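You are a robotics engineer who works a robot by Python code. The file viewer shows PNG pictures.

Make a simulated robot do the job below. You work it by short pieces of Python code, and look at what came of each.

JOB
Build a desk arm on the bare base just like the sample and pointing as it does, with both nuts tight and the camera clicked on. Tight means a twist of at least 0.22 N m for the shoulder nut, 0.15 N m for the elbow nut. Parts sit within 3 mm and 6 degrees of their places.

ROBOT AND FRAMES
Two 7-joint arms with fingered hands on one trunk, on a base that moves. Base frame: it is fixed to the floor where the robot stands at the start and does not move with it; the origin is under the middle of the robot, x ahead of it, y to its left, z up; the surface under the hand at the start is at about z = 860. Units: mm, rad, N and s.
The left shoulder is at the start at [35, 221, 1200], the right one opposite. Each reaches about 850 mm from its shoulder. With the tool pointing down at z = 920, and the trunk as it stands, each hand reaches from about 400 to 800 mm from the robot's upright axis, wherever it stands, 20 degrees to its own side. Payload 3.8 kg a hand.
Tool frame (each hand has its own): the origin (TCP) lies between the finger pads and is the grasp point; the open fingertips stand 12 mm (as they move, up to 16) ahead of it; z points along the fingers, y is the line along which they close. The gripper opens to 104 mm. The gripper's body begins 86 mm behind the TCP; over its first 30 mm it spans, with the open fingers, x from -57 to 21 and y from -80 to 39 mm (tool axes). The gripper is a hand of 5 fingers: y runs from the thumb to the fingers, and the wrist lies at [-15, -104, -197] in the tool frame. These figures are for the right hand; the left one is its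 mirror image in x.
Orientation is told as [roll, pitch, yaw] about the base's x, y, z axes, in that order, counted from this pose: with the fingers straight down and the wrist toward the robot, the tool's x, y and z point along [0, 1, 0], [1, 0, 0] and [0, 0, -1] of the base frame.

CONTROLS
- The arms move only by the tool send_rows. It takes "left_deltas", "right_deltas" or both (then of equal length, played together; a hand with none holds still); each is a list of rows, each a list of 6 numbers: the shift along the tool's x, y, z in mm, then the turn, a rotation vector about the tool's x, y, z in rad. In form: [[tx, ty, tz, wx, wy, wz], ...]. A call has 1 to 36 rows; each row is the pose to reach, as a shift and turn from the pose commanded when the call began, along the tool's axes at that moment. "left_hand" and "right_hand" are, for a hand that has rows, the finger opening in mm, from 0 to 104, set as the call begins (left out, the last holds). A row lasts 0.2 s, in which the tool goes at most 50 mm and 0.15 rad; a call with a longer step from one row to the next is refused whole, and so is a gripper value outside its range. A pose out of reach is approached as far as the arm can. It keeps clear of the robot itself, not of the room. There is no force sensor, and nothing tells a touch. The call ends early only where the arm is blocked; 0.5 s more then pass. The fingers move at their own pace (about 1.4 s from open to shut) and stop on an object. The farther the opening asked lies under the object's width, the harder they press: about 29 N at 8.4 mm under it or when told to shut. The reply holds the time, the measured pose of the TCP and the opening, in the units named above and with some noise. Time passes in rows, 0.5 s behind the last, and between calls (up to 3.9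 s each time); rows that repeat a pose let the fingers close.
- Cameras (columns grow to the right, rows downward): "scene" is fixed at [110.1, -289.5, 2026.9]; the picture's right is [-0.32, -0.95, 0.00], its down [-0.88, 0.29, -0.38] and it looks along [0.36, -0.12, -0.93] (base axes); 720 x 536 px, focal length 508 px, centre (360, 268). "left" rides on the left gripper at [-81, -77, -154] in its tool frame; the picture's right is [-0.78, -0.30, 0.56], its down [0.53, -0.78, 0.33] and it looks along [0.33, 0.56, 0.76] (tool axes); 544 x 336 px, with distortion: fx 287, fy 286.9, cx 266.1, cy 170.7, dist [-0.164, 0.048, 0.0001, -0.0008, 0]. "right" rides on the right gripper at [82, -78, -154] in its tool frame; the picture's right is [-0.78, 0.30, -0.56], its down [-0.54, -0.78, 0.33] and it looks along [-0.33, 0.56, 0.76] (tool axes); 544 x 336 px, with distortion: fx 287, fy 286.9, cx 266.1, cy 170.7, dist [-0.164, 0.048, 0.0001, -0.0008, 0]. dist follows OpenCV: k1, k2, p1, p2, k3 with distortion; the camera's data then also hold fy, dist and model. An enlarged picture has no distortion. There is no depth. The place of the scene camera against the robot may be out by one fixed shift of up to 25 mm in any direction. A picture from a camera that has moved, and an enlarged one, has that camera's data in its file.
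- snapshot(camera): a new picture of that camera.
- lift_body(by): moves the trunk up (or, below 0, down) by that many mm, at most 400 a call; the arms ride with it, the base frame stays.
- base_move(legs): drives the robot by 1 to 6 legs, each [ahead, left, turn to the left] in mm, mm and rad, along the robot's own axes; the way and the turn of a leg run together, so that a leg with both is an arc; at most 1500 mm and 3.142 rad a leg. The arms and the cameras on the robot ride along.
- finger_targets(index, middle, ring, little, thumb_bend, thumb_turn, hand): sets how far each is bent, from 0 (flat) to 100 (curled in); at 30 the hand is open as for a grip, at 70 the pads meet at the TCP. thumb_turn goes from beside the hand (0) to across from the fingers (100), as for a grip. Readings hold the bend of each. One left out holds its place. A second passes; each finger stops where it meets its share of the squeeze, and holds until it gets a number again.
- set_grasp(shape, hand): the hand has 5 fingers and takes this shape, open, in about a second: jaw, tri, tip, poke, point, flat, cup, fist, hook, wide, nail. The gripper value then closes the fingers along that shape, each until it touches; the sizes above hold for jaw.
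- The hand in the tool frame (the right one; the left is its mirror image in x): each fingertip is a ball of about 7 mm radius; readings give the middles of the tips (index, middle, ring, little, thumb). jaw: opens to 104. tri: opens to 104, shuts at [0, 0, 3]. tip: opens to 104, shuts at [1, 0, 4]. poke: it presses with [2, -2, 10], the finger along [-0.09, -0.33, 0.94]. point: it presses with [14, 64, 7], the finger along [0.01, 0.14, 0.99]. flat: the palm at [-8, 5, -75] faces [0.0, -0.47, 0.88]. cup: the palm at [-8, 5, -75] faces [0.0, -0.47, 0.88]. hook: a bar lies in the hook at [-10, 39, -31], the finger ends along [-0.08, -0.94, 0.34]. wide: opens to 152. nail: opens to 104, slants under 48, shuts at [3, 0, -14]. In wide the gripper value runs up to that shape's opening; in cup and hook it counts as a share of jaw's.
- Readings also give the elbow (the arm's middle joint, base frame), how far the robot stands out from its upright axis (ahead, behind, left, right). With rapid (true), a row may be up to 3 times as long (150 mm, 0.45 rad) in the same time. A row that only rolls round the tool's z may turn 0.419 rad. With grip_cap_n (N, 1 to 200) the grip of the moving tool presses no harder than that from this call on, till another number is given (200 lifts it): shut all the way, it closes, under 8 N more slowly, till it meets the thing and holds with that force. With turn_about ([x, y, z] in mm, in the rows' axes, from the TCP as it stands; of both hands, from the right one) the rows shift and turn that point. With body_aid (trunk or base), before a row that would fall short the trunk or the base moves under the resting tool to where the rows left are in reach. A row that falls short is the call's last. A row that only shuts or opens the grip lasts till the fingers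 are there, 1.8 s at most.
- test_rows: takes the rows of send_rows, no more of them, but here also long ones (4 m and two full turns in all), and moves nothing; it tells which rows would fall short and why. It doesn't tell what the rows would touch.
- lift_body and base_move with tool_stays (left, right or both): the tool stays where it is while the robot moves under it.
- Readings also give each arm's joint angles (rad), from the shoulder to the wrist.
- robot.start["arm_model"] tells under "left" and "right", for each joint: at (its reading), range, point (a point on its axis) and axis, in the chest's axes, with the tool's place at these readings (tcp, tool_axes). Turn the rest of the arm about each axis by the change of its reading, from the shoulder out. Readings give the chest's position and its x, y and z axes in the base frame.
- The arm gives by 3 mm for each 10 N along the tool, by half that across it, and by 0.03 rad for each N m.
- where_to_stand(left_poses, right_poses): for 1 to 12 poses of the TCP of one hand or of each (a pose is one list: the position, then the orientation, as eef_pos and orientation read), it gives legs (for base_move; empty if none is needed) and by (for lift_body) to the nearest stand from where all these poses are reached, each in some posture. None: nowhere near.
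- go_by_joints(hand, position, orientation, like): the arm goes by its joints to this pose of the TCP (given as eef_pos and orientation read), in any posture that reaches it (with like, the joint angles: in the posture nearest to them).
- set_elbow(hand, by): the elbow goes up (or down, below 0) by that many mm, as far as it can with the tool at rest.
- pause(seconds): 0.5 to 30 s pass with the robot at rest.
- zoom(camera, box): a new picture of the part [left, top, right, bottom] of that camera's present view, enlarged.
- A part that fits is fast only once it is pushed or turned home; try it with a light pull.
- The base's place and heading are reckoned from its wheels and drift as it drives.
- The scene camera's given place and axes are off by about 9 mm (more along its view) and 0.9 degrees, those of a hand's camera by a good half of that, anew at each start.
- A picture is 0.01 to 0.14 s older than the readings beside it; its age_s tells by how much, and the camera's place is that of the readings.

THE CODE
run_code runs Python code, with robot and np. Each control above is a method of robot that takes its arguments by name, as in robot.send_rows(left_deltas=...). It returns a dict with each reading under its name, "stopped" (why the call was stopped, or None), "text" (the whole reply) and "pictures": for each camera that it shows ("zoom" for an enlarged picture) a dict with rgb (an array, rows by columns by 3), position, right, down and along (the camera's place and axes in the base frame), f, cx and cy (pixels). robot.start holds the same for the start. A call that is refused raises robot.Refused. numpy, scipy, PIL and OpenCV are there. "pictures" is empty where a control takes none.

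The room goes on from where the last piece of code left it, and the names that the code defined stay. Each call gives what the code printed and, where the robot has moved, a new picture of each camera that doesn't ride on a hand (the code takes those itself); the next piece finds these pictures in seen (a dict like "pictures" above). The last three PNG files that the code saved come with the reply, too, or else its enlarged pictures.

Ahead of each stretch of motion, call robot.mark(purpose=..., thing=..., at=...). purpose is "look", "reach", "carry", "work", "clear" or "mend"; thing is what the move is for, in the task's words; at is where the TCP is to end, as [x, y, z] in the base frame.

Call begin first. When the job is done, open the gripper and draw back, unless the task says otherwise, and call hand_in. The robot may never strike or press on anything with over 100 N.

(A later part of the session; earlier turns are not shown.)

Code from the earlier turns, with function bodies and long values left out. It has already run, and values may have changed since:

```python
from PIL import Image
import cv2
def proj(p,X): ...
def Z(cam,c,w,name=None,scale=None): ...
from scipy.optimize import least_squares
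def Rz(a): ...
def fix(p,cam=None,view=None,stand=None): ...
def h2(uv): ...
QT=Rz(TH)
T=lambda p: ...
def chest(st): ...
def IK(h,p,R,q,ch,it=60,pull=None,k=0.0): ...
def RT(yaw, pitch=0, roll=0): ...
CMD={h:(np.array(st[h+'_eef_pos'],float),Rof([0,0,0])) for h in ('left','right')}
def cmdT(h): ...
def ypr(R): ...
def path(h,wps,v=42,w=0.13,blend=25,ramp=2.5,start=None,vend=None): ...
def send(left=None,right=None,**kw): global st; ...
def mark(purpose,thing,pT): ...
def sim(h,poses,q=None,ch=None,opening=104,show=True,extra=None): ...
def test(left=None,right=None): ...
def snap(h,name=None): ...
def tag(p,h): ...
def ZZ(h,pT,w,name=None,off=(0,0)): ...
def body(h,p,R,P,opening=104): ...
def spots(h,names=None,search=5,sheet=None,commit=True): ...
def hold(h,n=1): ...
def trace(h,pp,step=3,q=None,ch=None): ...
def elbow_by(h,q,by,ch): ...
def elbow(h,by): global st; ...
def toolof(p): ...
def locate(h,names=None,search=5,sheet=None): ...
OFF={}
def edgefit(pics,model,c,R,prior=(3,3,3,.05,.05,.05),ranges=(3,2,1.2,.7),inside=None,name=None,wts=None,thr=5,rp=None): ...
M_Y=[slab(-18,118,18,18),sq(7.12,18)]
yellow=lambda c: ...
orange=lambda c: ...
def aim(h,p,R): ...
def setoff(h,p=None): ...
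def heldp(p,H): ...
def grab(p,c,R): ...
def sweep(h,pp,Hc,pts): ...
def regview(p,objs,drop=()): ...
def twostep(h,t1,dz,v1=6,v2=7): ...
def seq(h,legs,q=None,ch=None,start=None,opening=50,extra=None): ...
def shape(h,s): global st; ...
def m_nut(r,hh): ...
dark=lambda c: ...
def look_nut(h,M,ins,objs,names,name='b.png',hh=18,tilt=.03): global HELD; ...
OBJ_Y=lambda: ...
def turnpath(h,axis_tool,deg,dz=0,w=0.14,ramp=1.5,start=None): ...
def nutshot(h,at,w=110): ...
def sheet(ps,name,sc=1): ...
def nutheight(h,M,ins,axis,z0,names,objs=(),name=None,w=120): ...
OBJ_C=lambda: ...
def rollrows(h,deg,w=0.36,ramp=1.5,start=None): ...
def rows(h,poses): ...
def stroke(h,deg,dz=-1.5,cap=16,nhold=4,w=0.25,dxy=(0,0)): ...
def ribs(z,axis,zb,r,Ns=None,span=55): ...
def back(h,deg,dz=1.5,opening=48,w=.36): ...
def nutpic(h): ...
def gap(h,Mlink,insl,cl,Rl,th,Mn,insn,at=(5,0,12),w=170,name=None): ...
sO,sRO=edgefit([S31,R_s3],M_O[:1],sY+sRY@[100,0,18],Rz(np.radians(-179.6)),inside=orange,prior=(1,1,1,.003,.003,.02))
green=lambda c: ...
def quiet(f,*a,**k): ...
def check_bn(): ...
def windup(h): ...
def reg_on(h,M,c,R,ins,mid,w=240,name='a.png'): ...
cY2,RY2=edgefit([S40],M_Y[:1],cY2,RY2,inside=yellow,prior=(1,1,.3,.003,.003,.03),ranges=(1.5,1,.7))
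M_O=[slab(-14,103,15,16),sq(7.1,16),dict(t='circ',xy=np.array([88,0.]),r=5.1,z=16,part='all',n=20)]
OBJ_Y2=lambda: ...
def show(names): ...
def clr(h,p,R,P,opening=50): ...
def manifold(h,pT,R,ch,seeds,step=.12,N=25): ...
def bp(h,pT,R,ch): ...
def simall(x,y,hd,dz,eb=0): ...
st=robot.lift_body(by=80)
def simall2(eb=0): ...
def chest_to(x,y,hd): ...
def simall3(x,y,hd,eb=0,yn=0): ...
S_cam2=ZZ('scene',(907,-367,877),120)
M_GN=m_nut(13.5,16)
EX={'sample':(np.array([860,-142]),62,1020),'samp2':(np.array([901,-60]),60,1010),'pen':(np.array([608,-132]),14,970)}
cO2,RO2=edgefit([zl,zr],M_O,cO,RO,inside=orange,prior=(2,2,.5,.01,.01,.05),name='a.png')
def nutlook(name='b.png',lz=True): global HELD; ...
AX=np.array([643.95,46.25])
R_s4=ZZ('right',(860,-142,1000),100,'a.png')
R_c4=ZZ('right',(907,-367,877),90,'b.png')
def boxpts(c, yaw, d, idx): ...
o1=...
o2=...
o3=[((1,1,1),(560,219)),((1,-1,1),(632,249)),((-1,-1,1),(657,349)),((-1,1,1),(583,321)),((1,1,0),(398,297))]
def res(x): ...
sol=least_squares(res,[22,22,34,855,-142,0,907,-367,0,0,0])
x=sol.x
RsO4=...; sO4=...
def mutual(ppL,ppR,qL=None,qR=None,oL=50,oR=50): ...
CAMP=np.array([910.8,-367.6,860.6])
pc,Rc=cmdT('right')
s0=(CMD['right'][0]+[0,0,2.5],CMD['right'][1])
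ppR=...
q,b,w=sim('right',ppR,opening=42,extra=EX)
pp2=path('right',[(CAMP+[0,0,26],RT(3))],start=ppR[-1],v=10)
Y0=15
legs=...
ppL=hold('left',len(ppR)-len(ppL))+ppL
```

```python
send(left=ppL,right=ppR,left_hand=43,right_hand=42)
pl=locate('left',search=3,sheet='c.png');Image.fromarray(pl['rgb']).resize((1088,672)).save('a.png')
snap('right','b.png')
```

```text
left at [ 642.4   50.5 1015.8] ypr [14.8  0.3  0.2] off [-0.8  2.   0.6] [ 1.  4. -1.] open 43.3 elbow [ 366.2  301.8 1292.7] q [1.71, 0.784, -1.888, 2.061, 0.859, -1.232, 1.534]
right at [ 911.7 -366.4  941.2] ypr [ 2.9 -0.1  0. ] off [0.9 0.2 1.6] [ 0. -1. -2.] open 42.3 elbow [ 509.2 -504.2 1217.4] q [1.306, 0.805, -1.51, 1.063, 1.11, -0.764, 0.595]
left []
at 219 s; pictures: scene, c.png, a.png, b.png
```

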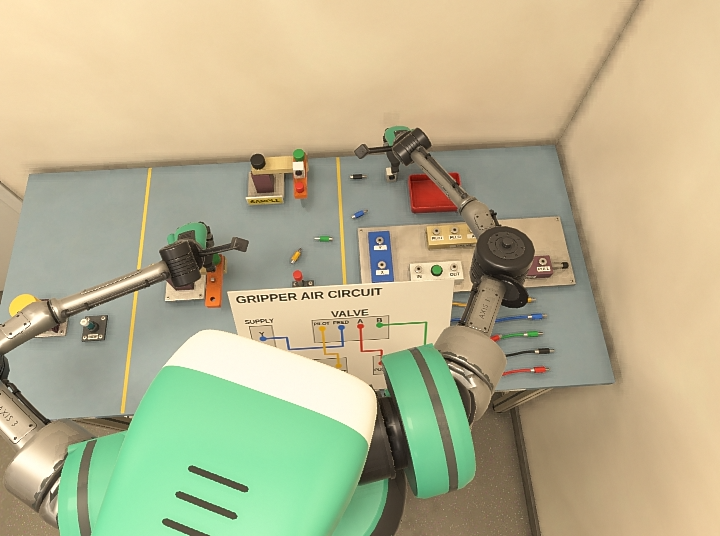

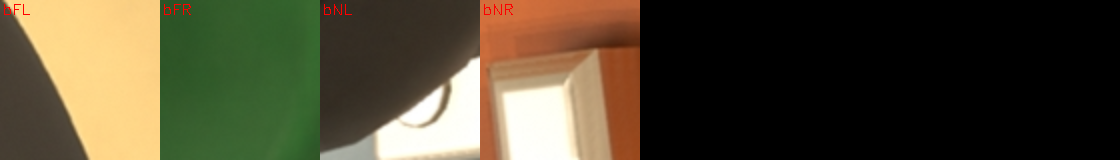

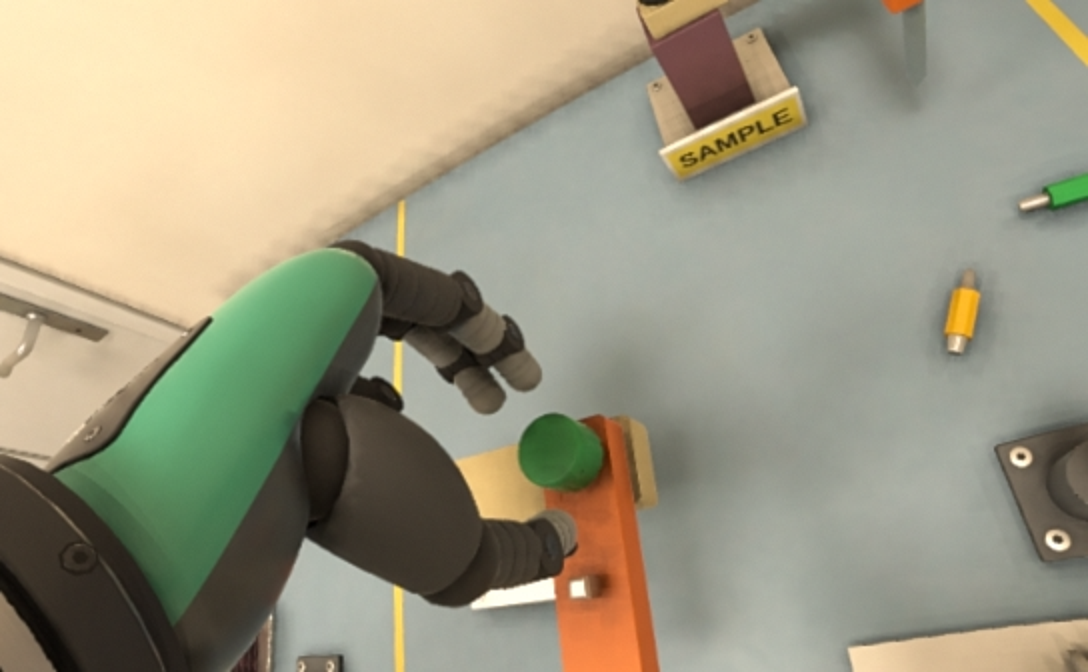

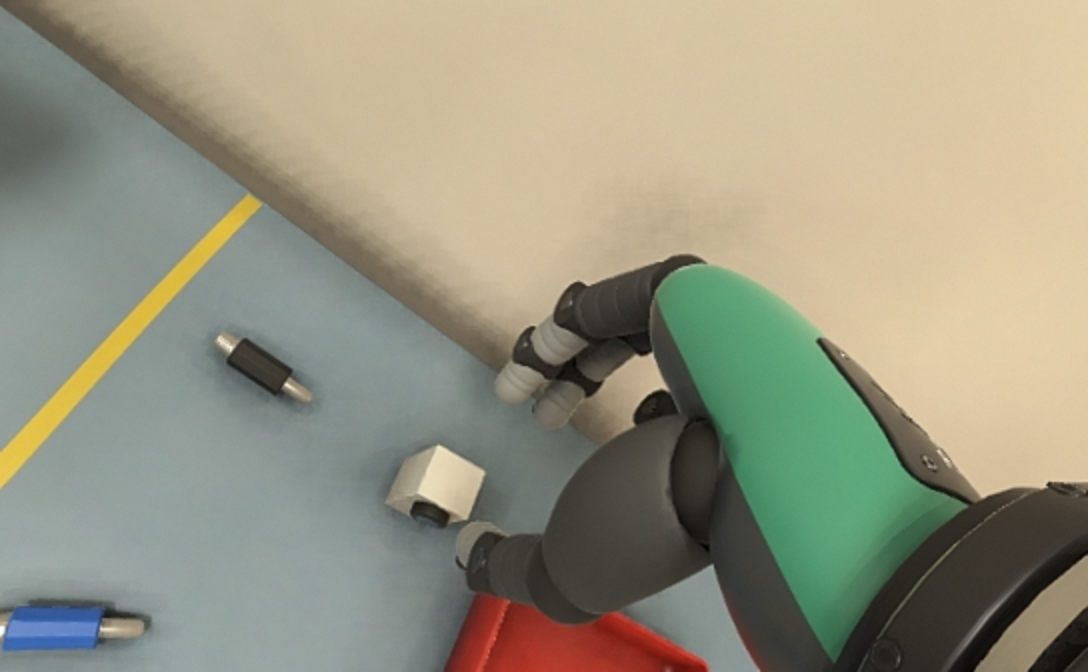

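```python
pl=snap('left');regview(pl,[(ZZ('left',(610,46,980),260),M_O,cO2,RO2,orange)])
z=ZZ('left',(*AX,995),130)
c,R=edgefit([z],M_GN,np.array([*AX,988.9]),np.eye(3),inside=green,prior=(3,3,.7,.01,.01,1e-4),name='a.png');print(grab(z,c,R)[0])
zz,n=gap('left',M_O,orange,cO2,RO2,16,M_GN,green,at=(15,0,12),w=200,name='b.png')
print(ribs(z,c[:2],c[2]+.3,13.2))
```

```text
view fix [0.4, 1.32, 1.09] [ 0.1  0.1 -8.3] n [60] spots None tool [ 642.6   49.3 1017. ] [14.4  0.2  0. ] off [-0.7  0.8  1.8]
edgefit [47] inl 47 rms 0.16 sd [0.27, 0.37, 0.58, 0.56, 0.56, 0.01]
  at [644.36, 45.81, 988.83] ypr [0.0, 0.02, 0.02]
[-3.8  1.  28.2]
edgefit [47] inl 47 rms 0.13 sd [0.32, 0.28, 0.54, 0.21, 0.22, 0.26]
  at [644.24, 46.21, 969.13] ypr [179.47, 1.07, 0.05]
edgefit [48] inl 30 rms 0.27 sd [0.06, 0.06, 0.32, 0.11, 0.11, 0.01]
  at [643.95, 46.22, 988.36] ypr [0.0, 0.01, 0.0]
GAP 3.24
{'N': 11, 'amp': 0.29, 'world': 20.0, 'hand': 5.6}
at 219 s; pictures: a.png, c.png, b.png
```

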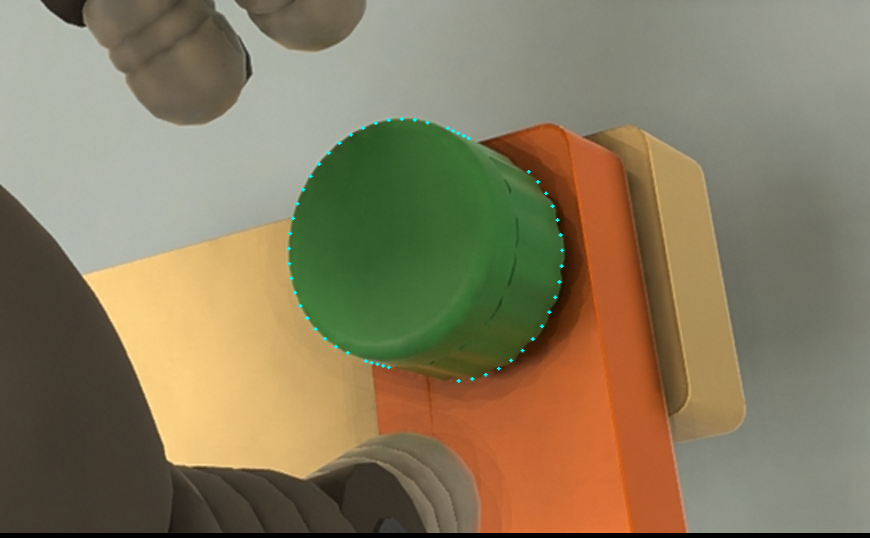

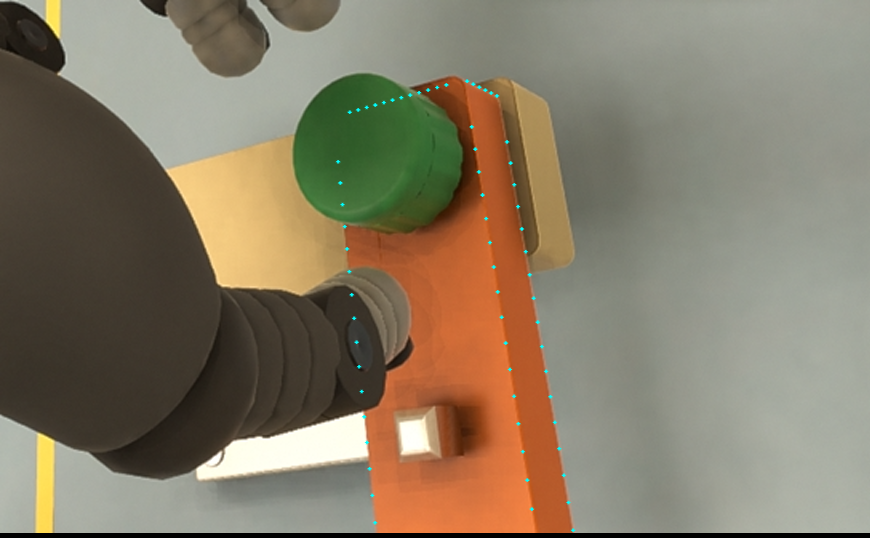

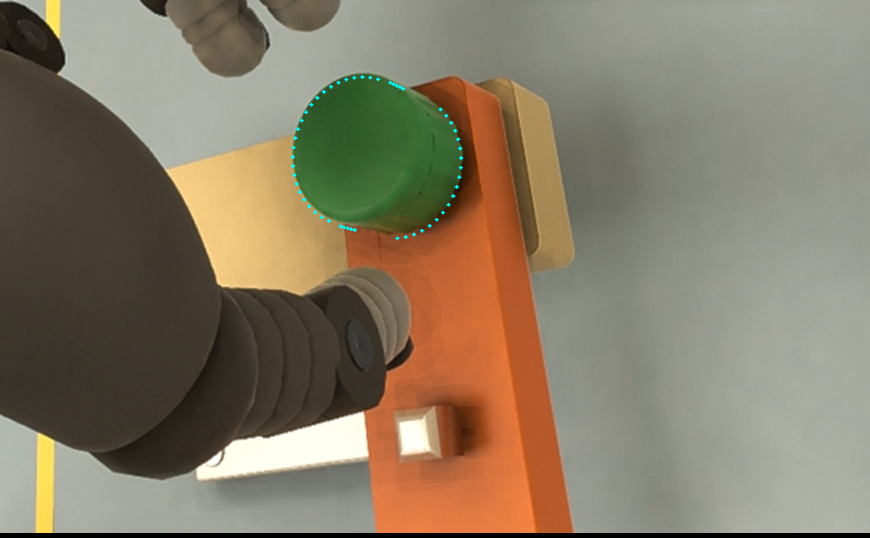

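```python
p0,R0=CMD['left'];t1=p0+R0@np.array([-3.8,1.5,0])+[0,0,-16.3]
pp=[(p0+(t1-p0)*np.array([a,a,b]),R0) for a,b in ((.6,.25),(1,.7),(1,1))]
send(left=pp)
z=ZZ('left',(*AX,995),130);c,R=edgefit([z],M_GN,np.array([*AX,988.8]),np.eye(3),inside=green,prior=(3,3,.7,.01,.01,1e-4),name='a.png');print(grab(z,c,R)[0])
pp=rollrows('left',-180,w=.25);sim('left',pp,opening=34)
```

```text
left at [644.3  46.  999.3] ypr [14.8  0.3  0.2] off [-1.4  0.8  0.4] [ 1.  4. -1.] open 43.3 elbow [ 368.8  298.9 1286.4] q [1.674, 0.761, -1.899, 2.035, 0.82, -1.216, 1.553]
edgefit [45] inl 45 rms 0.17 sd [0.28, 0.41, 0.57, 0.56, 0.56, 0.01]
  at [644.34, 43.79, 988.59] ypr [0.0, 0.01, 0.04]
[-1.  -1.3 10.4]
left 15 rows; miss 0.0 {'sign': (18, 'cam', 2), 'wallR': (752, 'cam', 0), 'wallB': (187, 'wrist', 14)} elbow [ 449.5  175.1 1258.9] q [1.55, 0.25, -1.77, 0.92, 2.09, -1.86, -2.4]
at 220 s; pictures: scene, a.png
```

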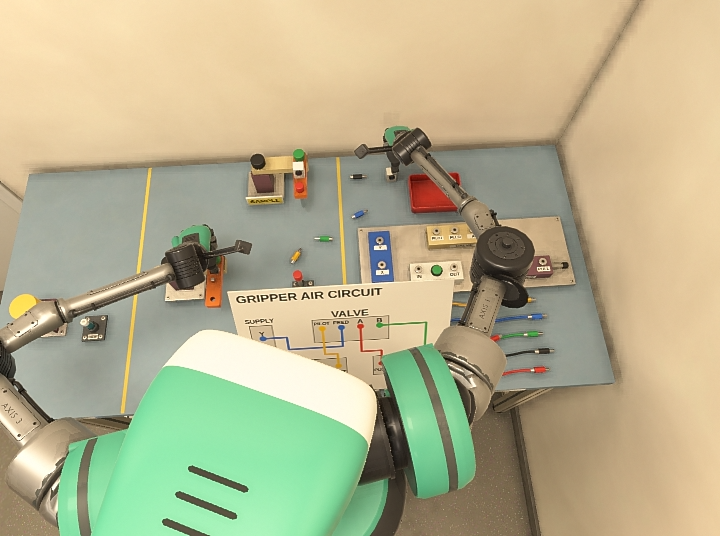

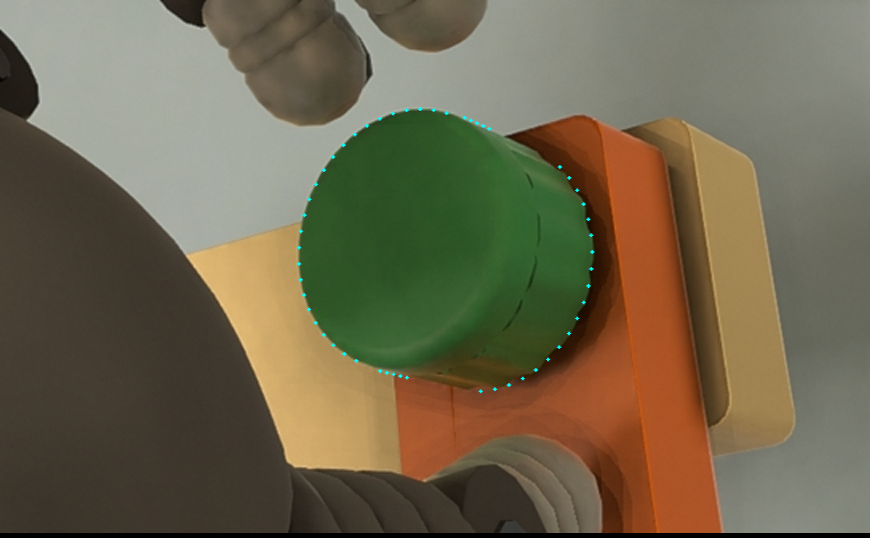

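```python
mark('work','green elbow nut',(644,46,999))
def gstat(name=None):
    p=snap('left');quiet(regview,p,[(ZZ('left',(615,46,980),240),M_O,cO2,RO2,orange),(ZZ('left',cY2+RY2@[60,0,10],240),M_Y[:1],cY2,RY2,lambda c:yellow(c) and not orange(c))])
    z=ZZ('left',(*AX,995),130);c,R=quiet(edgefit,[z],M_GN,np.array([*AX,987.5]),np.eye(3),inside=green,prior=(.5,.5,3,.01,.01,1e-4),name=name)
    print('nut',c.round(2).tolist(),'in tool',grab(z,c,R)[0],'windup',windup('left'),'tool',toolof(z)[0],ypr(toolof(z)[1]));return z,c
stroke('left',-178,dz=-1.0,cap=15)
z1,c=gstat('a.png');snap('left','b.png')
```

```text
left at [646.   46.3 998.7] ypr [-162.9   -0.2    0.3] off [0.4 1.1 0.8] [-7.  1.  4.] open 17.7 elbow [ 452.5  181.2 1256.9] q [1.543, 0.271, -1.751, 0.934, 2.094, -1.848, -2.361]
[[-9.4, 14.5, 4.3], [10.7, 14.9, 3.2], [25.6, -4.2, -65.0], [36.6, -5.8, -70.1], [-1.2, -17.8, 3.2]]
nut [644.09, 46.23, 988.5] in tool [-0.3 -1.  11. ] windup [3.6, 3.8, 3.0] tool [643.2  45.7 999.5] [-163.2   -0.2    0.3]
at 225 s; pictures: scene, a.png, b.png
```

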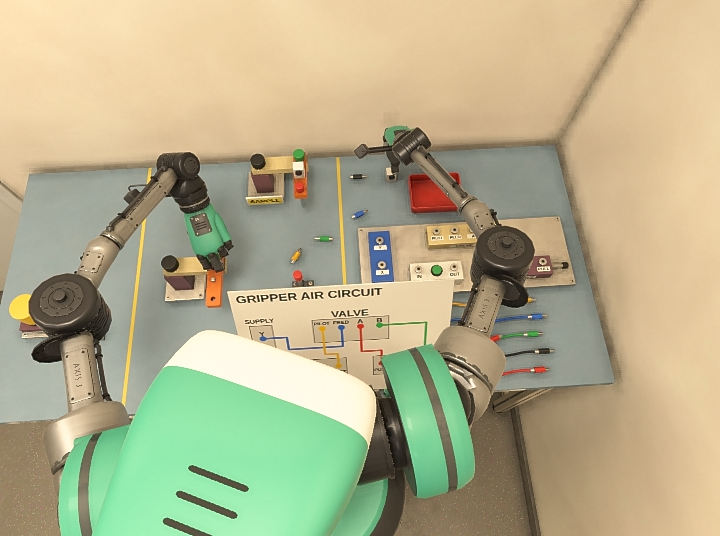

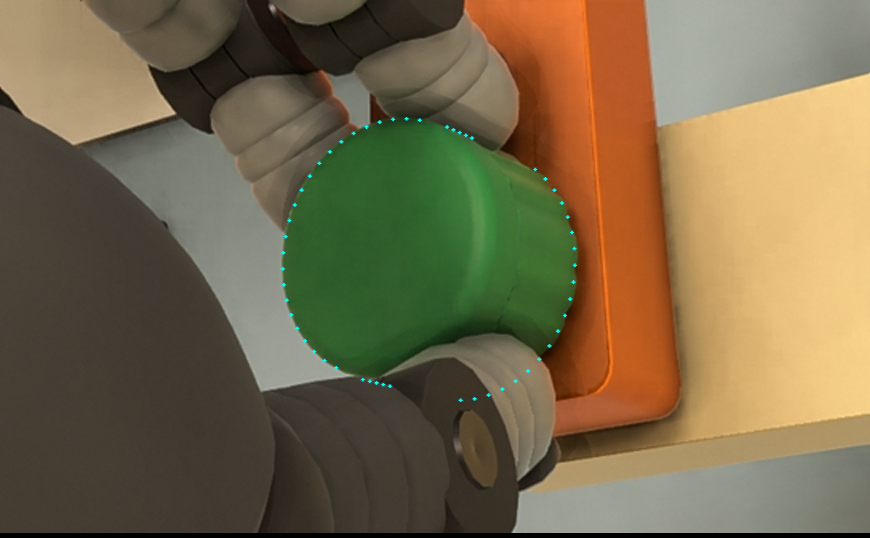

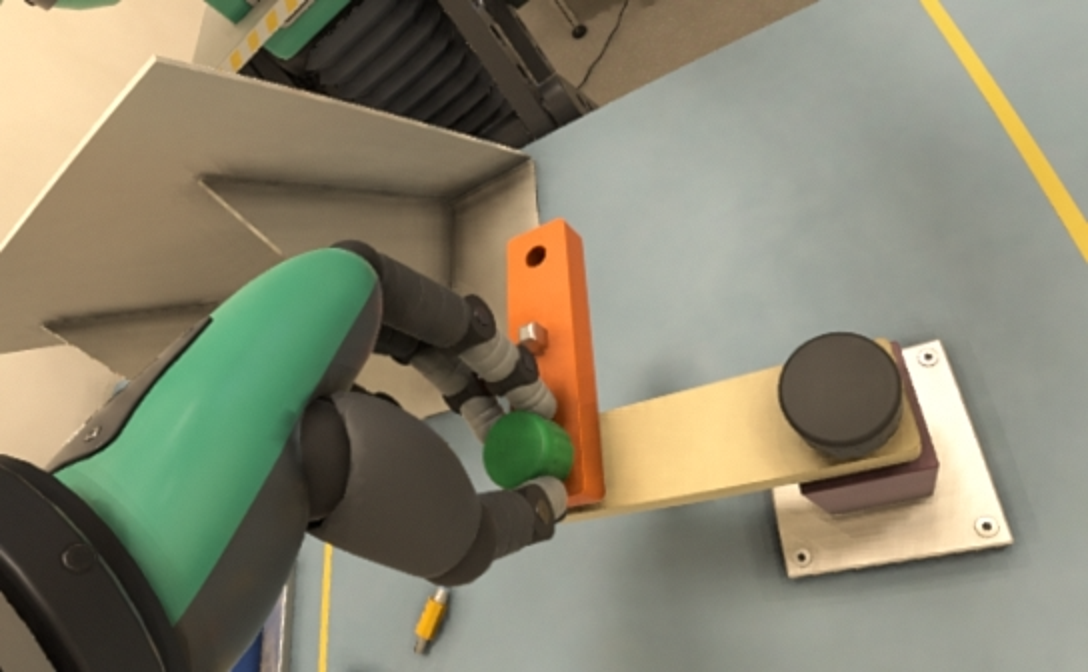

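```python
back('left',178,dz=1.0,opening=37,w=.33)
z,c=gstat()
stroke('left',-178,dz=-1.0,cap=15,nhold=3)
z2,c=gstat('a.png')
```

```text
left at [ 644.3   46.4 1000.4] ypr [14.7  0.  -0.1] off [-1.3  1.2  1.5] [-1. -1. -3.] open 36.8 elbow [ 370.9  301.7 1277.7] q [1.639, 0.771, -1.854, 2.042, 0.806, -1.237, 1.532]
nut [644.53, 45.95, 988.56] in tool [ 1.1 -0.7 12.7] windup [-3.1, -4.6, -6.8] tool [ 645.5   45.1 1001.2] [14.6  0.1 -0.1]
left at [645.   46.5 997.7] ypr [-163.     0.     0.3] off [-0.6  1.3 -0.2] [-5. -3.  2.] open 19.1 elbow [ 451.8  183.1 1246.7] q [1.515, 0.276, -1.7, 0.934, 2.046, -1.864, -2.354]
[[-9.3, 15.6, 3.8], [8.6, 15.4, 4.0], [25.4, -4.4, -64.5], [37.3, -4.4, -69.0], [-0.5, -18.1, 2.6]]
nut [644.02, 46.24, 987.87] in tool [ 0.6 -0.6 11.2] windup [1.6, 1.4, 1.8] tool [643.3  46.7 999.1] [-163.6   -0.1    0.3]
at 233 s; pictures: scene, a.png
```

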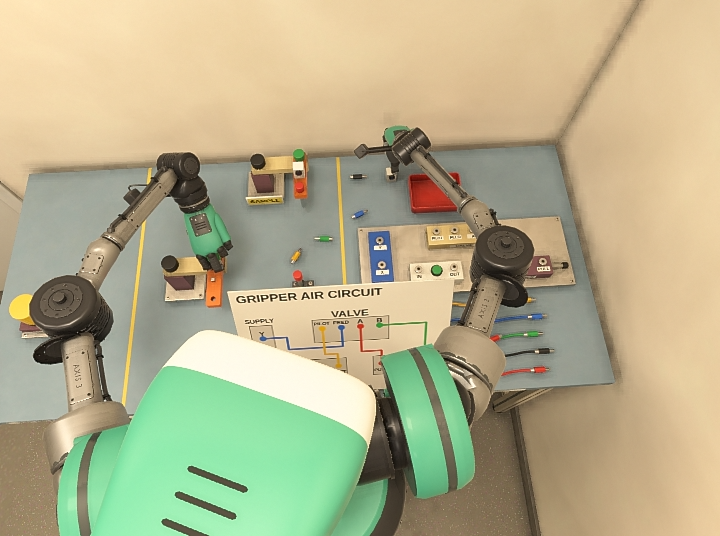

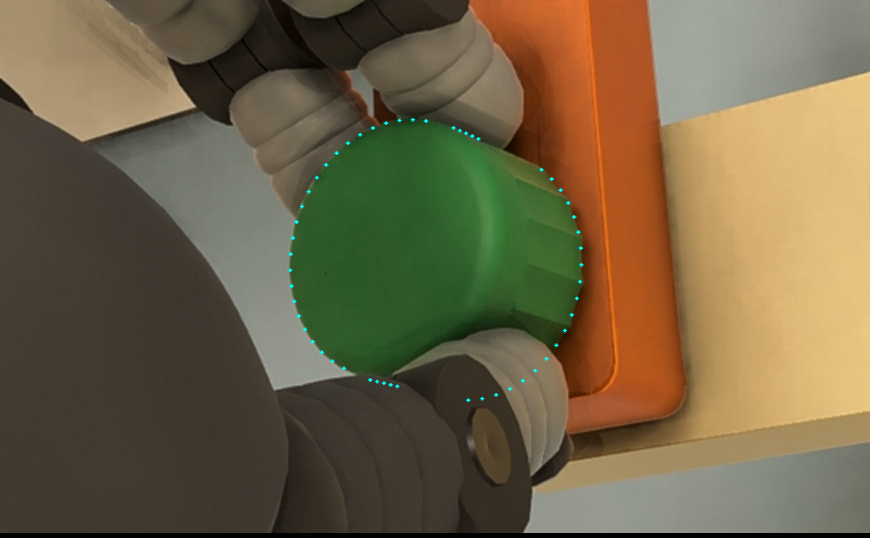

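```python
ZS=[z1,z2]
def cycle(dzb=0.7,dzs=-1.0,deg=178):
    back('left',178,dz=dzb,opening=37,w=.33)
    stroke('left',-deg,dz=dzs,cap=15,nhold=3)
    z,c=gstat();ZS.append(z);th=st['left_fingertips'][4][0];return c[2],th,windup('left')[1]
for i in range(2):
    zc,th,wu=cycle()
    if abs(th)>3.5 or wu>9: break
sheet(ZS[-3:],'a.png')
```

```text
left at [644.6  44.4 999. ] ypr [15.1  0.2 -0.1] off [-1.  -0.8  0.4] [-2.  1.  3.] open 37.2 elbow [ 366.3  302.1 1264.2] q [1.543, 0.778, -1.766, 2.03, 0.773, -1.276, 1.499]
left at [645.7  47.3 997.4] ypr [-162.8   -0.2    0.5] off [ 0.1  2.1 -0.2] [-9.  0.  6.] open 18.3 elbow [ 450.7  181.8 1250.2] q [1.494, 0.271, -1.67, 0.916, 2.023, -1.876, -2.354]
[[-9.0, 15.0, 4.2], [8.6, 14.1, 4.0], [24.9, -3.4, -66.1], [37.7, -4.5, -69.6], [-1.6, -17.0, 2.5]]
nut [644.05, 46.31, 987.42] in tool [ 0.1 -0.6 11.1] windup [5.6, 4.6, 8.2] tool [643.5  46.4 998.5] [-163.2   -0.4    0.4]
left at [646.9  44.5 997.7] ypr [15.2 -0.2 -0.3] off [ 1.2 -0.7 -0.6] [-5. -5.  5.] open 36.8 elbow [ 362.9  306.7 1250.4] q [1.494, 0.789, -1.707, 2.037, 0.75, -1.3, 1.48]
left at [645.2  48.3 997.4] ypr [-163.1   -0.4    0.2] off [-0.4  3.1  0.1] [-5.  5.  1.] open 17.2 elbow [ 451.7  180.3 1243.3] q [1.494, 0.274, -1.658, 0.927, 2.011, -1.888, -2.346]
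[[-8.6, 13.5, 4.8], [8.7, 15.8, 3.9], [24.8, -3.9, -65.6], [37.4, -6.1, -71.1], [-1.0, -18.0, 2.2]]
nut [644.0, 46.31, 985.78] in tool [ 0.6  1.8 12.1] windup [0.6, 1.3, 0.8] tool [645.6  47.4 997.9] [-163.8   -0.4    0. ]
at 251 s; pictures: scene, a.png
```

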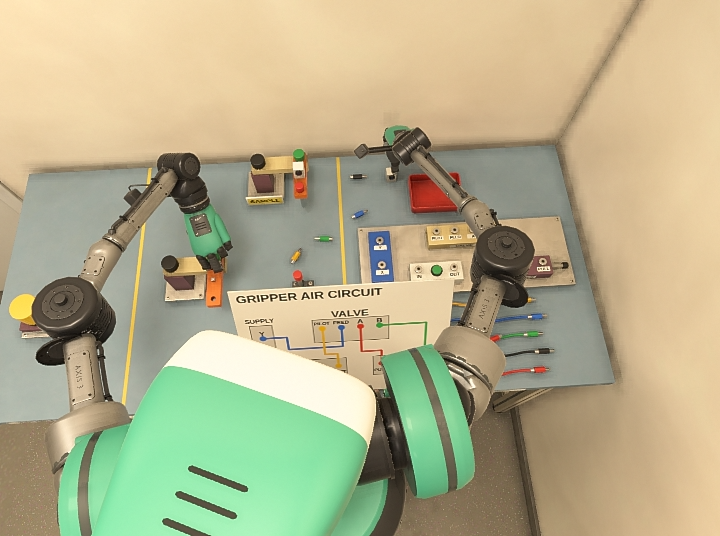

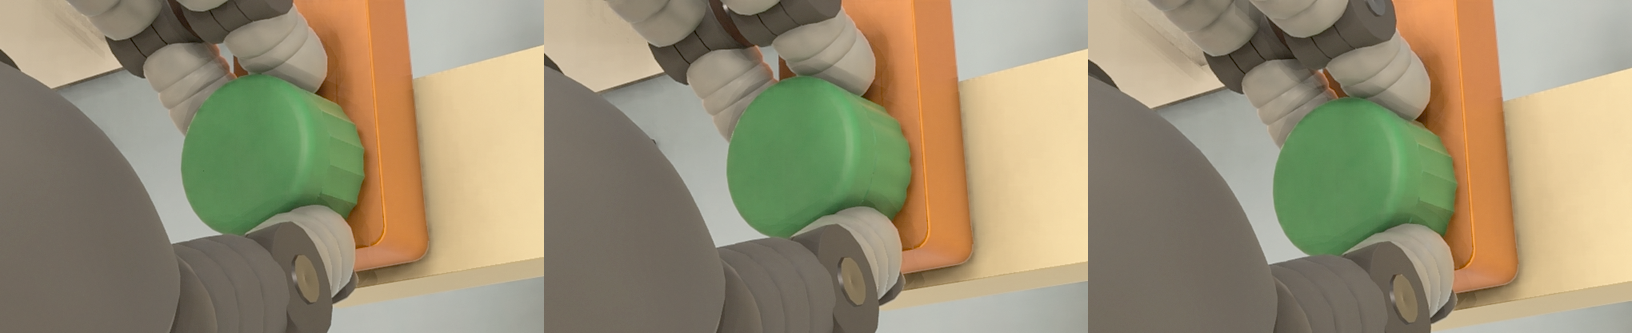

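```python
def gstat(name=None):
    p=snap('left');quiet(spots,'left',['bFL','bFR','bNL','bNR'],3.5)
    quiet(regview,p,[(ZZ('left',(615,46,980),240),M_O,cO2,RO2,orange),(ZZ('left',cY2+RY2@[60,0,10],240),M_Y[:1],cY2,RY2,lambda c:yellow(c) and not orange(c))])
    z=tag(Z('left',(266,224),130),'left');c,R=quiet(edgefit,[z],M_GN,np.array([*AX,986.5]),np.eye(3),inside=green,prior=(.5,.5,3,.01,.01,1e-4),name=name)
    print('nut',c.round(2).tolist(),'in tool',grab(z,c,R)[0],'windup',windup('left'),'tool',toolof(z)[0],ypr(toolof(z)[1]));return z,c
z,c=gstat('a.png')
zz,n=gap('left',M_O,orange,cO2,RO2,16,M_GN,green,at=(25,0,12),w=220,name='b.png')
```

```text
nut [643.97, 46.22, 987.2] in tool [ 1.8 -1.4 11. ] windup [0.6, 1.3, 0.8] tool [642.2  47.6 998.2] [-163.8   -0.2    0.2]
edgefit [59] inl 58 rms 0.17 sd [0.23, 0.32, 0.55, 0.22, 0.22, 0.23]
  at [645.05, 46.07, 969.21] ypr [179.4, 1.06, 0.09]
edgefit [40] inl 21 rms 0.27 sd [0.06, 0.06, 0.3, 0.11, 0.11, 0.01]
  at [644.74, 46.1, 987.22] ypr [0.0, -0.0, -0.0]
GAP 2.02
at 251 s; pictures: a.png, c.png, b.png
```

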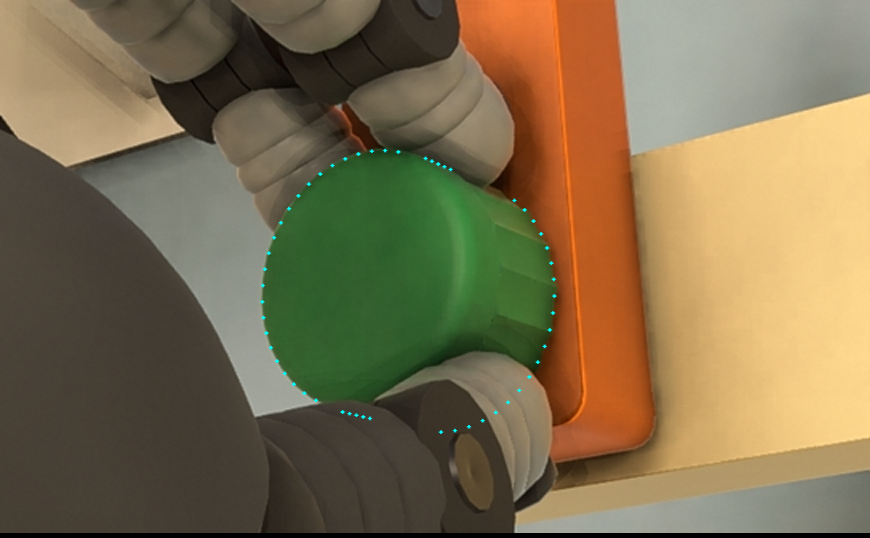

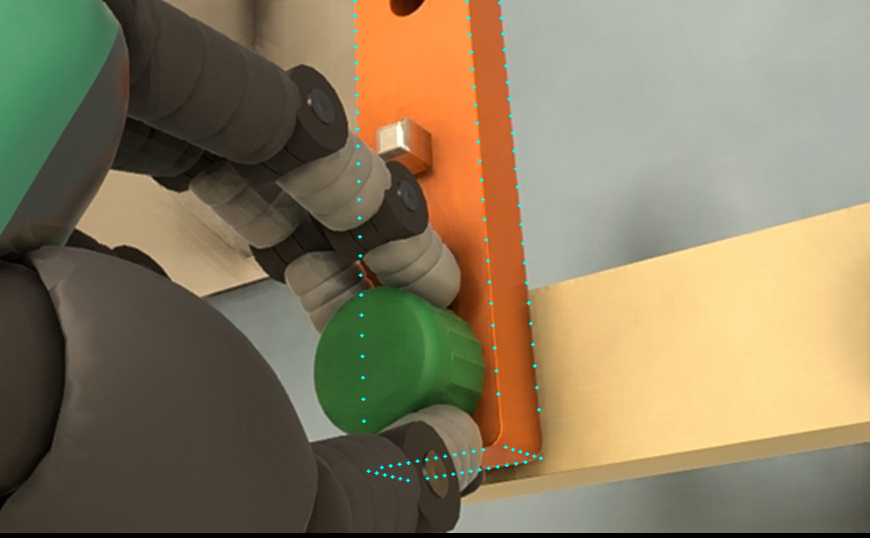

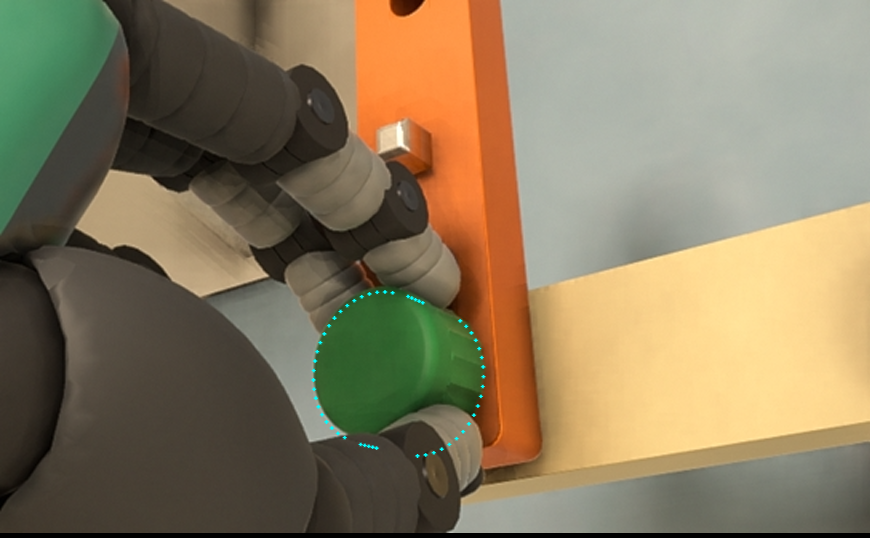

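```python
for i in range(2):
    zc,th,wu=cycle(dzb=1.0,dzs=-1.0)
    if abs(th)>3.5 or wu>9: break
sheet(ZS[-3:],'a.png')
```

```text
left at [645.5  46.8 997.4] ypr [15.   0.1  0.1] off [-0.2  1.6 -0.9] [-0.  1.  1.] open 37.4 elbow [ 363.   302.  1239.3] q [1.433, 0.789, -1.648, 2.03, 0.733, -1.325, 1.443]
left at [644.8  48.4 996.3] ypr [-162.8   -0.3    0.1] off [-0.9  3.2 -1. ] [-4.  4.  6.] open 17.3 elbow [ 445.6  181.1 1239.4] q [1.459, 0.276, -1.6, 0.925, 1.96, -1.904, -2.337]
[[-8.8, 12.2, 4.2], [9.5, 15.9, 4.5], [25.8, -4.5, -66.4], [36.7, -5.2, -70.7], [0.5, -17.7, 3.1]]
nut [643.89, 46.42, 986.34] in tool [ 2.  -1.2 12. ] windup [5.6, 4.4, 4.4] tool [642.1  48.1 998.3] [-163.2    0.     0.3]
left at [645.6  45.8 997.9] ypr [15.   0.1 -0.1] off [-0.   0.6 -0.4] [-3. -1.  1.] open 37.9 elbow [ 360.7  305.9 1237.9] q [1.41, 0.794, -1.625, 2.035, 0.724, -1.333, 1.433]
left at [645.9  45.2 995.7] ypr [-162.8   -0.2    0.3] off [ 0.3  0.  -1.6] [-6.  1.  6.] open 19.8 elbow [ 449.8  179.6 1239.3] q [1.459, 0.276, -1.595, 0.927, 1.958, -1.902, -2.334]
[[-8.9, 16.1, 1.9], [9.2, 15.2, 2.9], [25.5, -4.4, -66.9], [37.1, -5.9, -70.0], [-0.7, -16.9, 2.2]]
nut [643.83, 46.33, 985.75] in tool [-0.6 -0.4 11.7] windup [5.6, 6.1, 6.2] tool [643.5  45.8 997.4] [-162.8    0.3    0.7]
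at 268 s; pictures: scene, a.png
```

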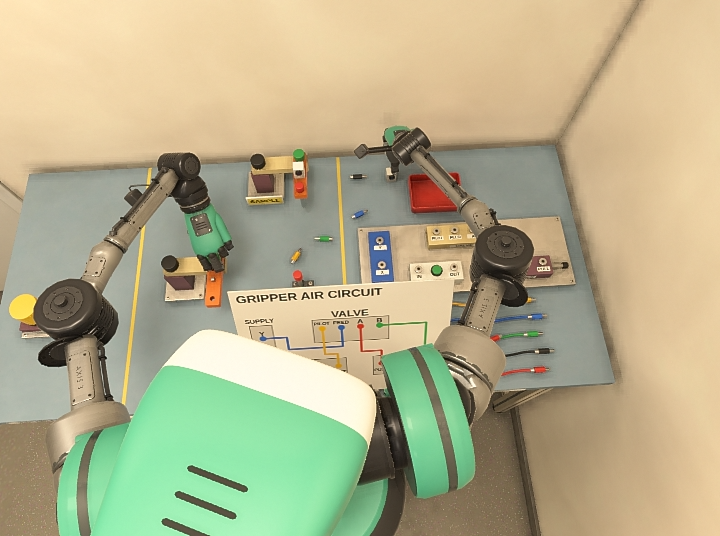

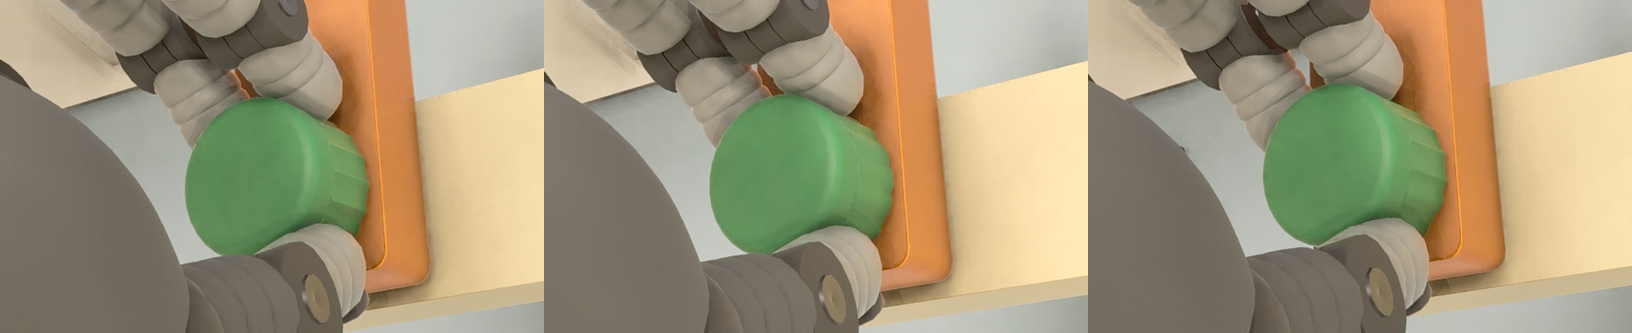

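```python
back('left',178,dz=1.5,opening=37,w=.33)
zA,c=gstat();print(ribs(zA,c[:2],c[2]+.3,13.2,Ns=[14,15,16,18,20,22,24]))
stroke('left',-55,dz=-0.5,cap=20,nhold=3,w=.2)
zB,c=gstat();sheet([zA,zB],'a.png',1.6)
```

```text
left at [647.   45.8 999.4] ypr [15.  -0.1 -0.1] off [1.4 0.6 0.6] [-2. -4.  1.] open 37.7 elbow [ 358.8  304.4 1229.3] q [1.396, 0.798, -1.599, 2.042, 0.719, -1.346, 1.424]
nut [644.32, 45.97, 986.23] in tool [ 0.4 -1.2 14.9] windup [0.9, 1.6, 0.3] tool [ 645.5   45.9 1001.1] [15.6 -0.3 -0.2]
{'N': 15, 'amp': 0.11, 'world': 17.9, 'hand': 2.3}
left at [646.   46.7 998.8] ypr [-39.6   0.1  -0.1] off [0.4 1.5 0.5] [-1.  2.  8.] open 18.3 elbow [ 329.8  325.8 1252.5] q [1.466, 0.937, -1.656, 1.888, 1.368, -0.773, 0.108]
[[-8.1, 16.0, 3.8], [9.2, 14.1, 3.6], [25.0, -4.1, -65.4], [37.2, -5.7, -69.6], [-3.7, -17.8, 4.0]]
nut [643.95, 46.01, 985.99] in tool [-0.5 -1.  14.7] windup [7.8, 7.7, 8.1] tool [ 644.8   45.8 1000.7] [-39.2  -0.8   0.7]
at 274 s; pictures: scene, a.png
```

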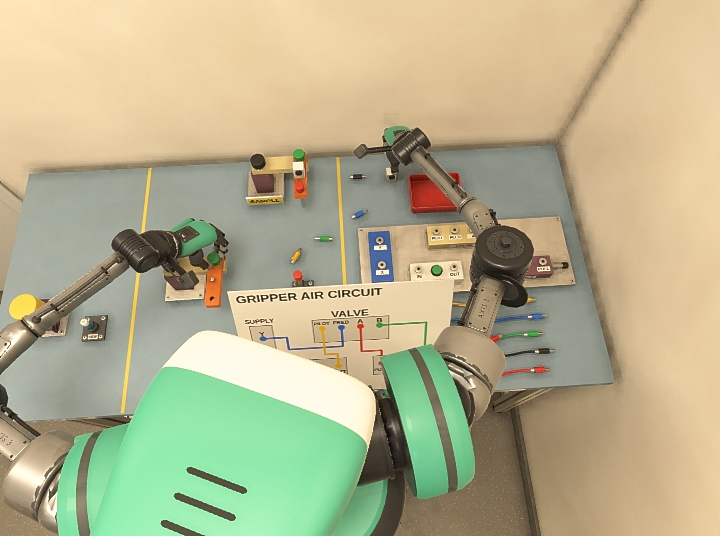

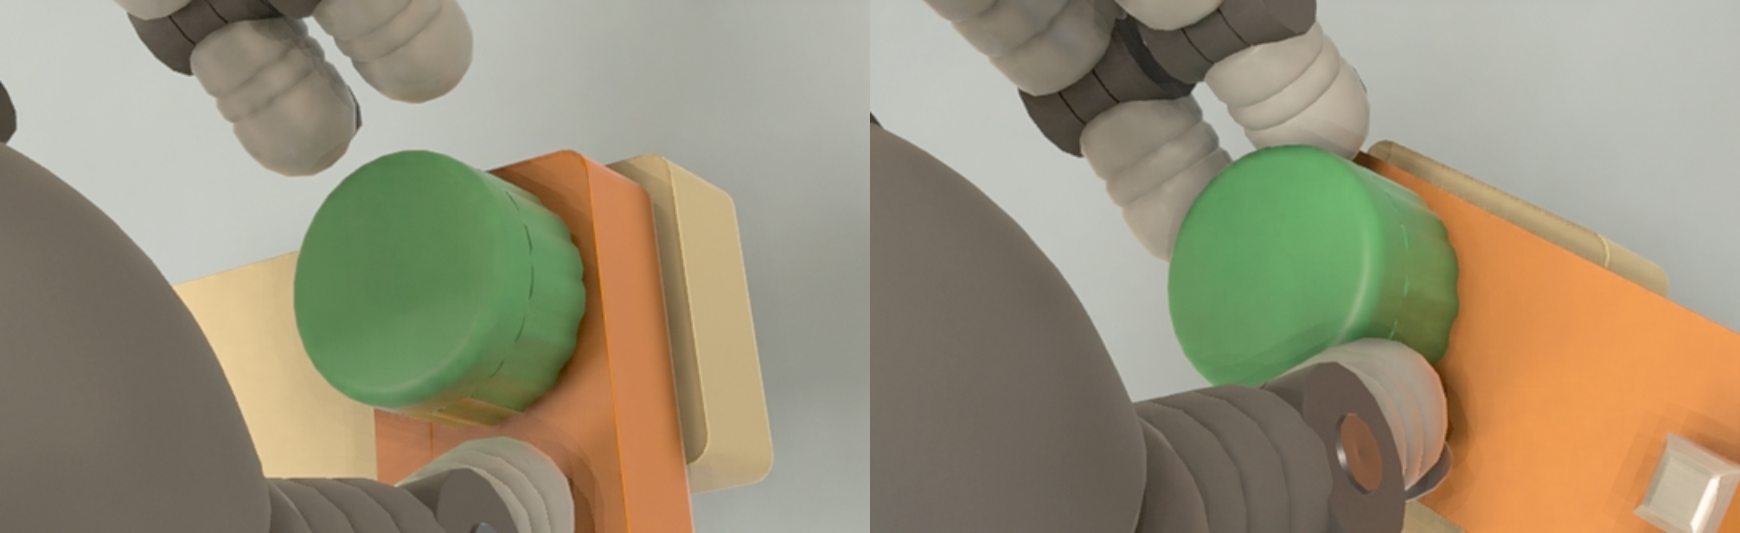

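```python
pp=rollrows('left',-25,w=.12);q,b,w=sim('left',pp,opening=30);assert b['sign'][0]>15
send(left=pp);print(st['left_fingertips'])
zC,c=gstat();sheet([zB,zC],'a.png',1.6)
```

```text
left 6 rows; miss 0.0 {'sign': (38, 'cam', 0), 'wallR': (824, 'finger', 5), 'wallB': (281, 'palm', 5)} elbow [ 337.9  317.  1242.5] q [1.42, 0.87, -1.58, 1.7, 1.81, -0.89, -0.65]
left at [643.6  45.7 999.6] ypr [-64.6  -0.2   0.2] off [-2.   0.5  1.3] [-2. -6.  9.] open 17.9 elbow [ 340.2  321.2 1239.7] q [1.401, 0.881, -1.555, 1.714, 1.791, -0.895, -0.632]
[[-8.1, 14.7, 3.1], [8.4, 15.0, 3.9], [25.0, -4.1, -65.4], [37.2, -5.7, -69.6], [-2.0, -18.1, 2.7]]
nut [643.86, 46.12, 986.3] in tool [ 0.3 -0.9 15.2] windup [9.1, 9.0, 9.8] tool [ 643.9   45.2 1001.5] [-64.1  -0.2   0.6]
at 276 s; pictures: scene, a.png
```

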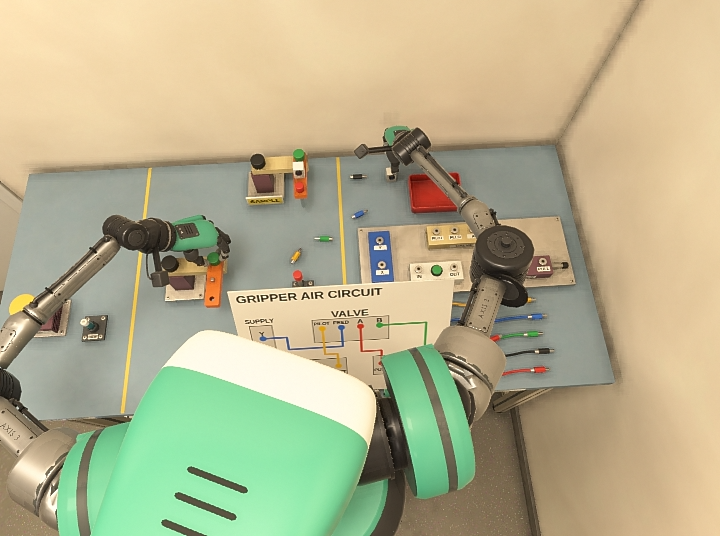

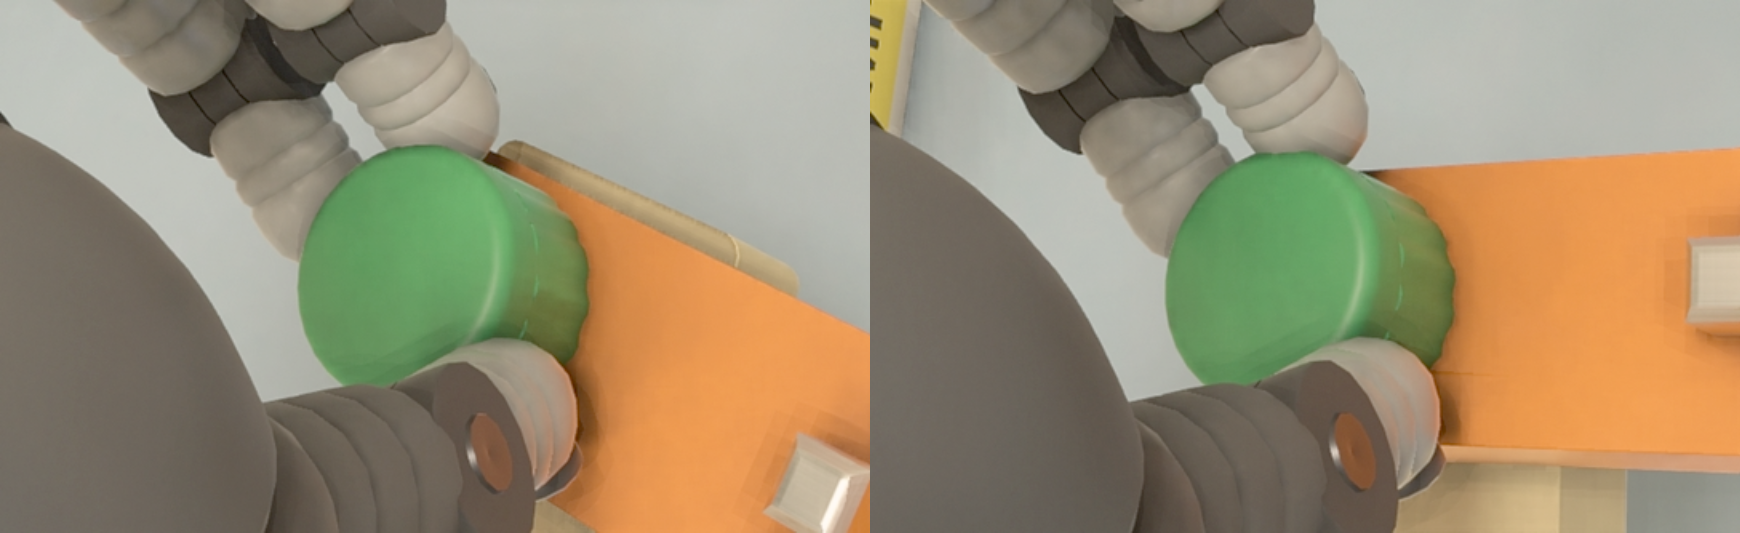

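```python
def unroll(z,axis,zb,r=13.2,h0=-1.5,h1=16):
    f=fix(z);e=T(f['position'])[:2]-axis;ph=np.degrees(np.arctan2(e[1],e[0]));th=np.radians(np.arange(-260,20,0.2));hs=np.arange(h1,h0,-0.1)
    X=np.stack([axis[0]+r*np.cos(th)[None]+0*hs[:,None],axis[1]+r*np.sin(th)[None]+0*hs[:,None],zb+hs[:,None]+0*th[None]],-1)
    u=proj(f,X.reshape(-1,3)@QT.T).reshape(len(hs),len(th),2).astype(np.float32);im=cv2.remap(z['rgb'],u[...,0],u[...,1],cv2.INTER_LINEAR)
    vis=np.cos(th-np.radians(ph))>0.15;im[:,~vis]=0;im=np.clip((im/255.)**.7*300,0,255).astype(np.uint8)
    for a in range(-260,20,20): cv2.putText(im,str(a),(int((a+260)*5),12),0,.4,(255,255,255),1);cv2.line(im,(int((a+260)*5),0),(int((a+260)*5),25),(255,255,255),1)
    return im
rowsI=[]
for z in (zA,zB,zC):
    c,R=quiet(edgefit,[z],M_GN,np.array([*AX,986]),np.eye(3),inside=green,prior=(1,1,.3,.01,.01,1e-4))
    print([ribs(z,c[:2],c[2]+.2,13.2,Ns=[N],span=40) for N in (14,16,18,20)]);rowsI.append(unroll(z,c[:2],c[2]))
Image.fromarray(np.vstack(rowsI)).save('a.png')
```

```text
[{'N': 14, 'amp': 0.07, 'world': 2.9, 'hand': 13.0}, {'N': 16, 'amp': 0.09, 'world': 9.8, 'hand': 16.7}, {'N': 18, 'amp': 0.07, 'world': 16.5, 'hand': 0.9}, {'N': 20, 'amp': 0.05, 'world': 4.6, 'hand': 7.0}]
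[{'N': 14, 'amp': 0.1, 'world': 17.1, 'hand': 4.8}, {'N': 16, 'amp': 0.17, 'world': 18.6, 'hand': 12.8}, {'N': 18, 'amp': 0.19, 'world': 18.1, 'hand': 17.3}, {'N': 20, 'amp': 0.17, 'world': 17.8, 'hand': 3.1}]
[{'N': 14, 'amp': 0.17, 'world': 13.9, 'hand': 0.8}, {'N': 16, 'amp': 0.18, 'world': 11.2, 'hand': 7.8}, {'N': 18, 'amp': 0.16, 'world': 9.9, 'hand': 13.9}, {'N': 20, 'amp': 0.19, 'world': 9.8, 'hand': 1.9}]
at 276 s; pictures: a.png
```

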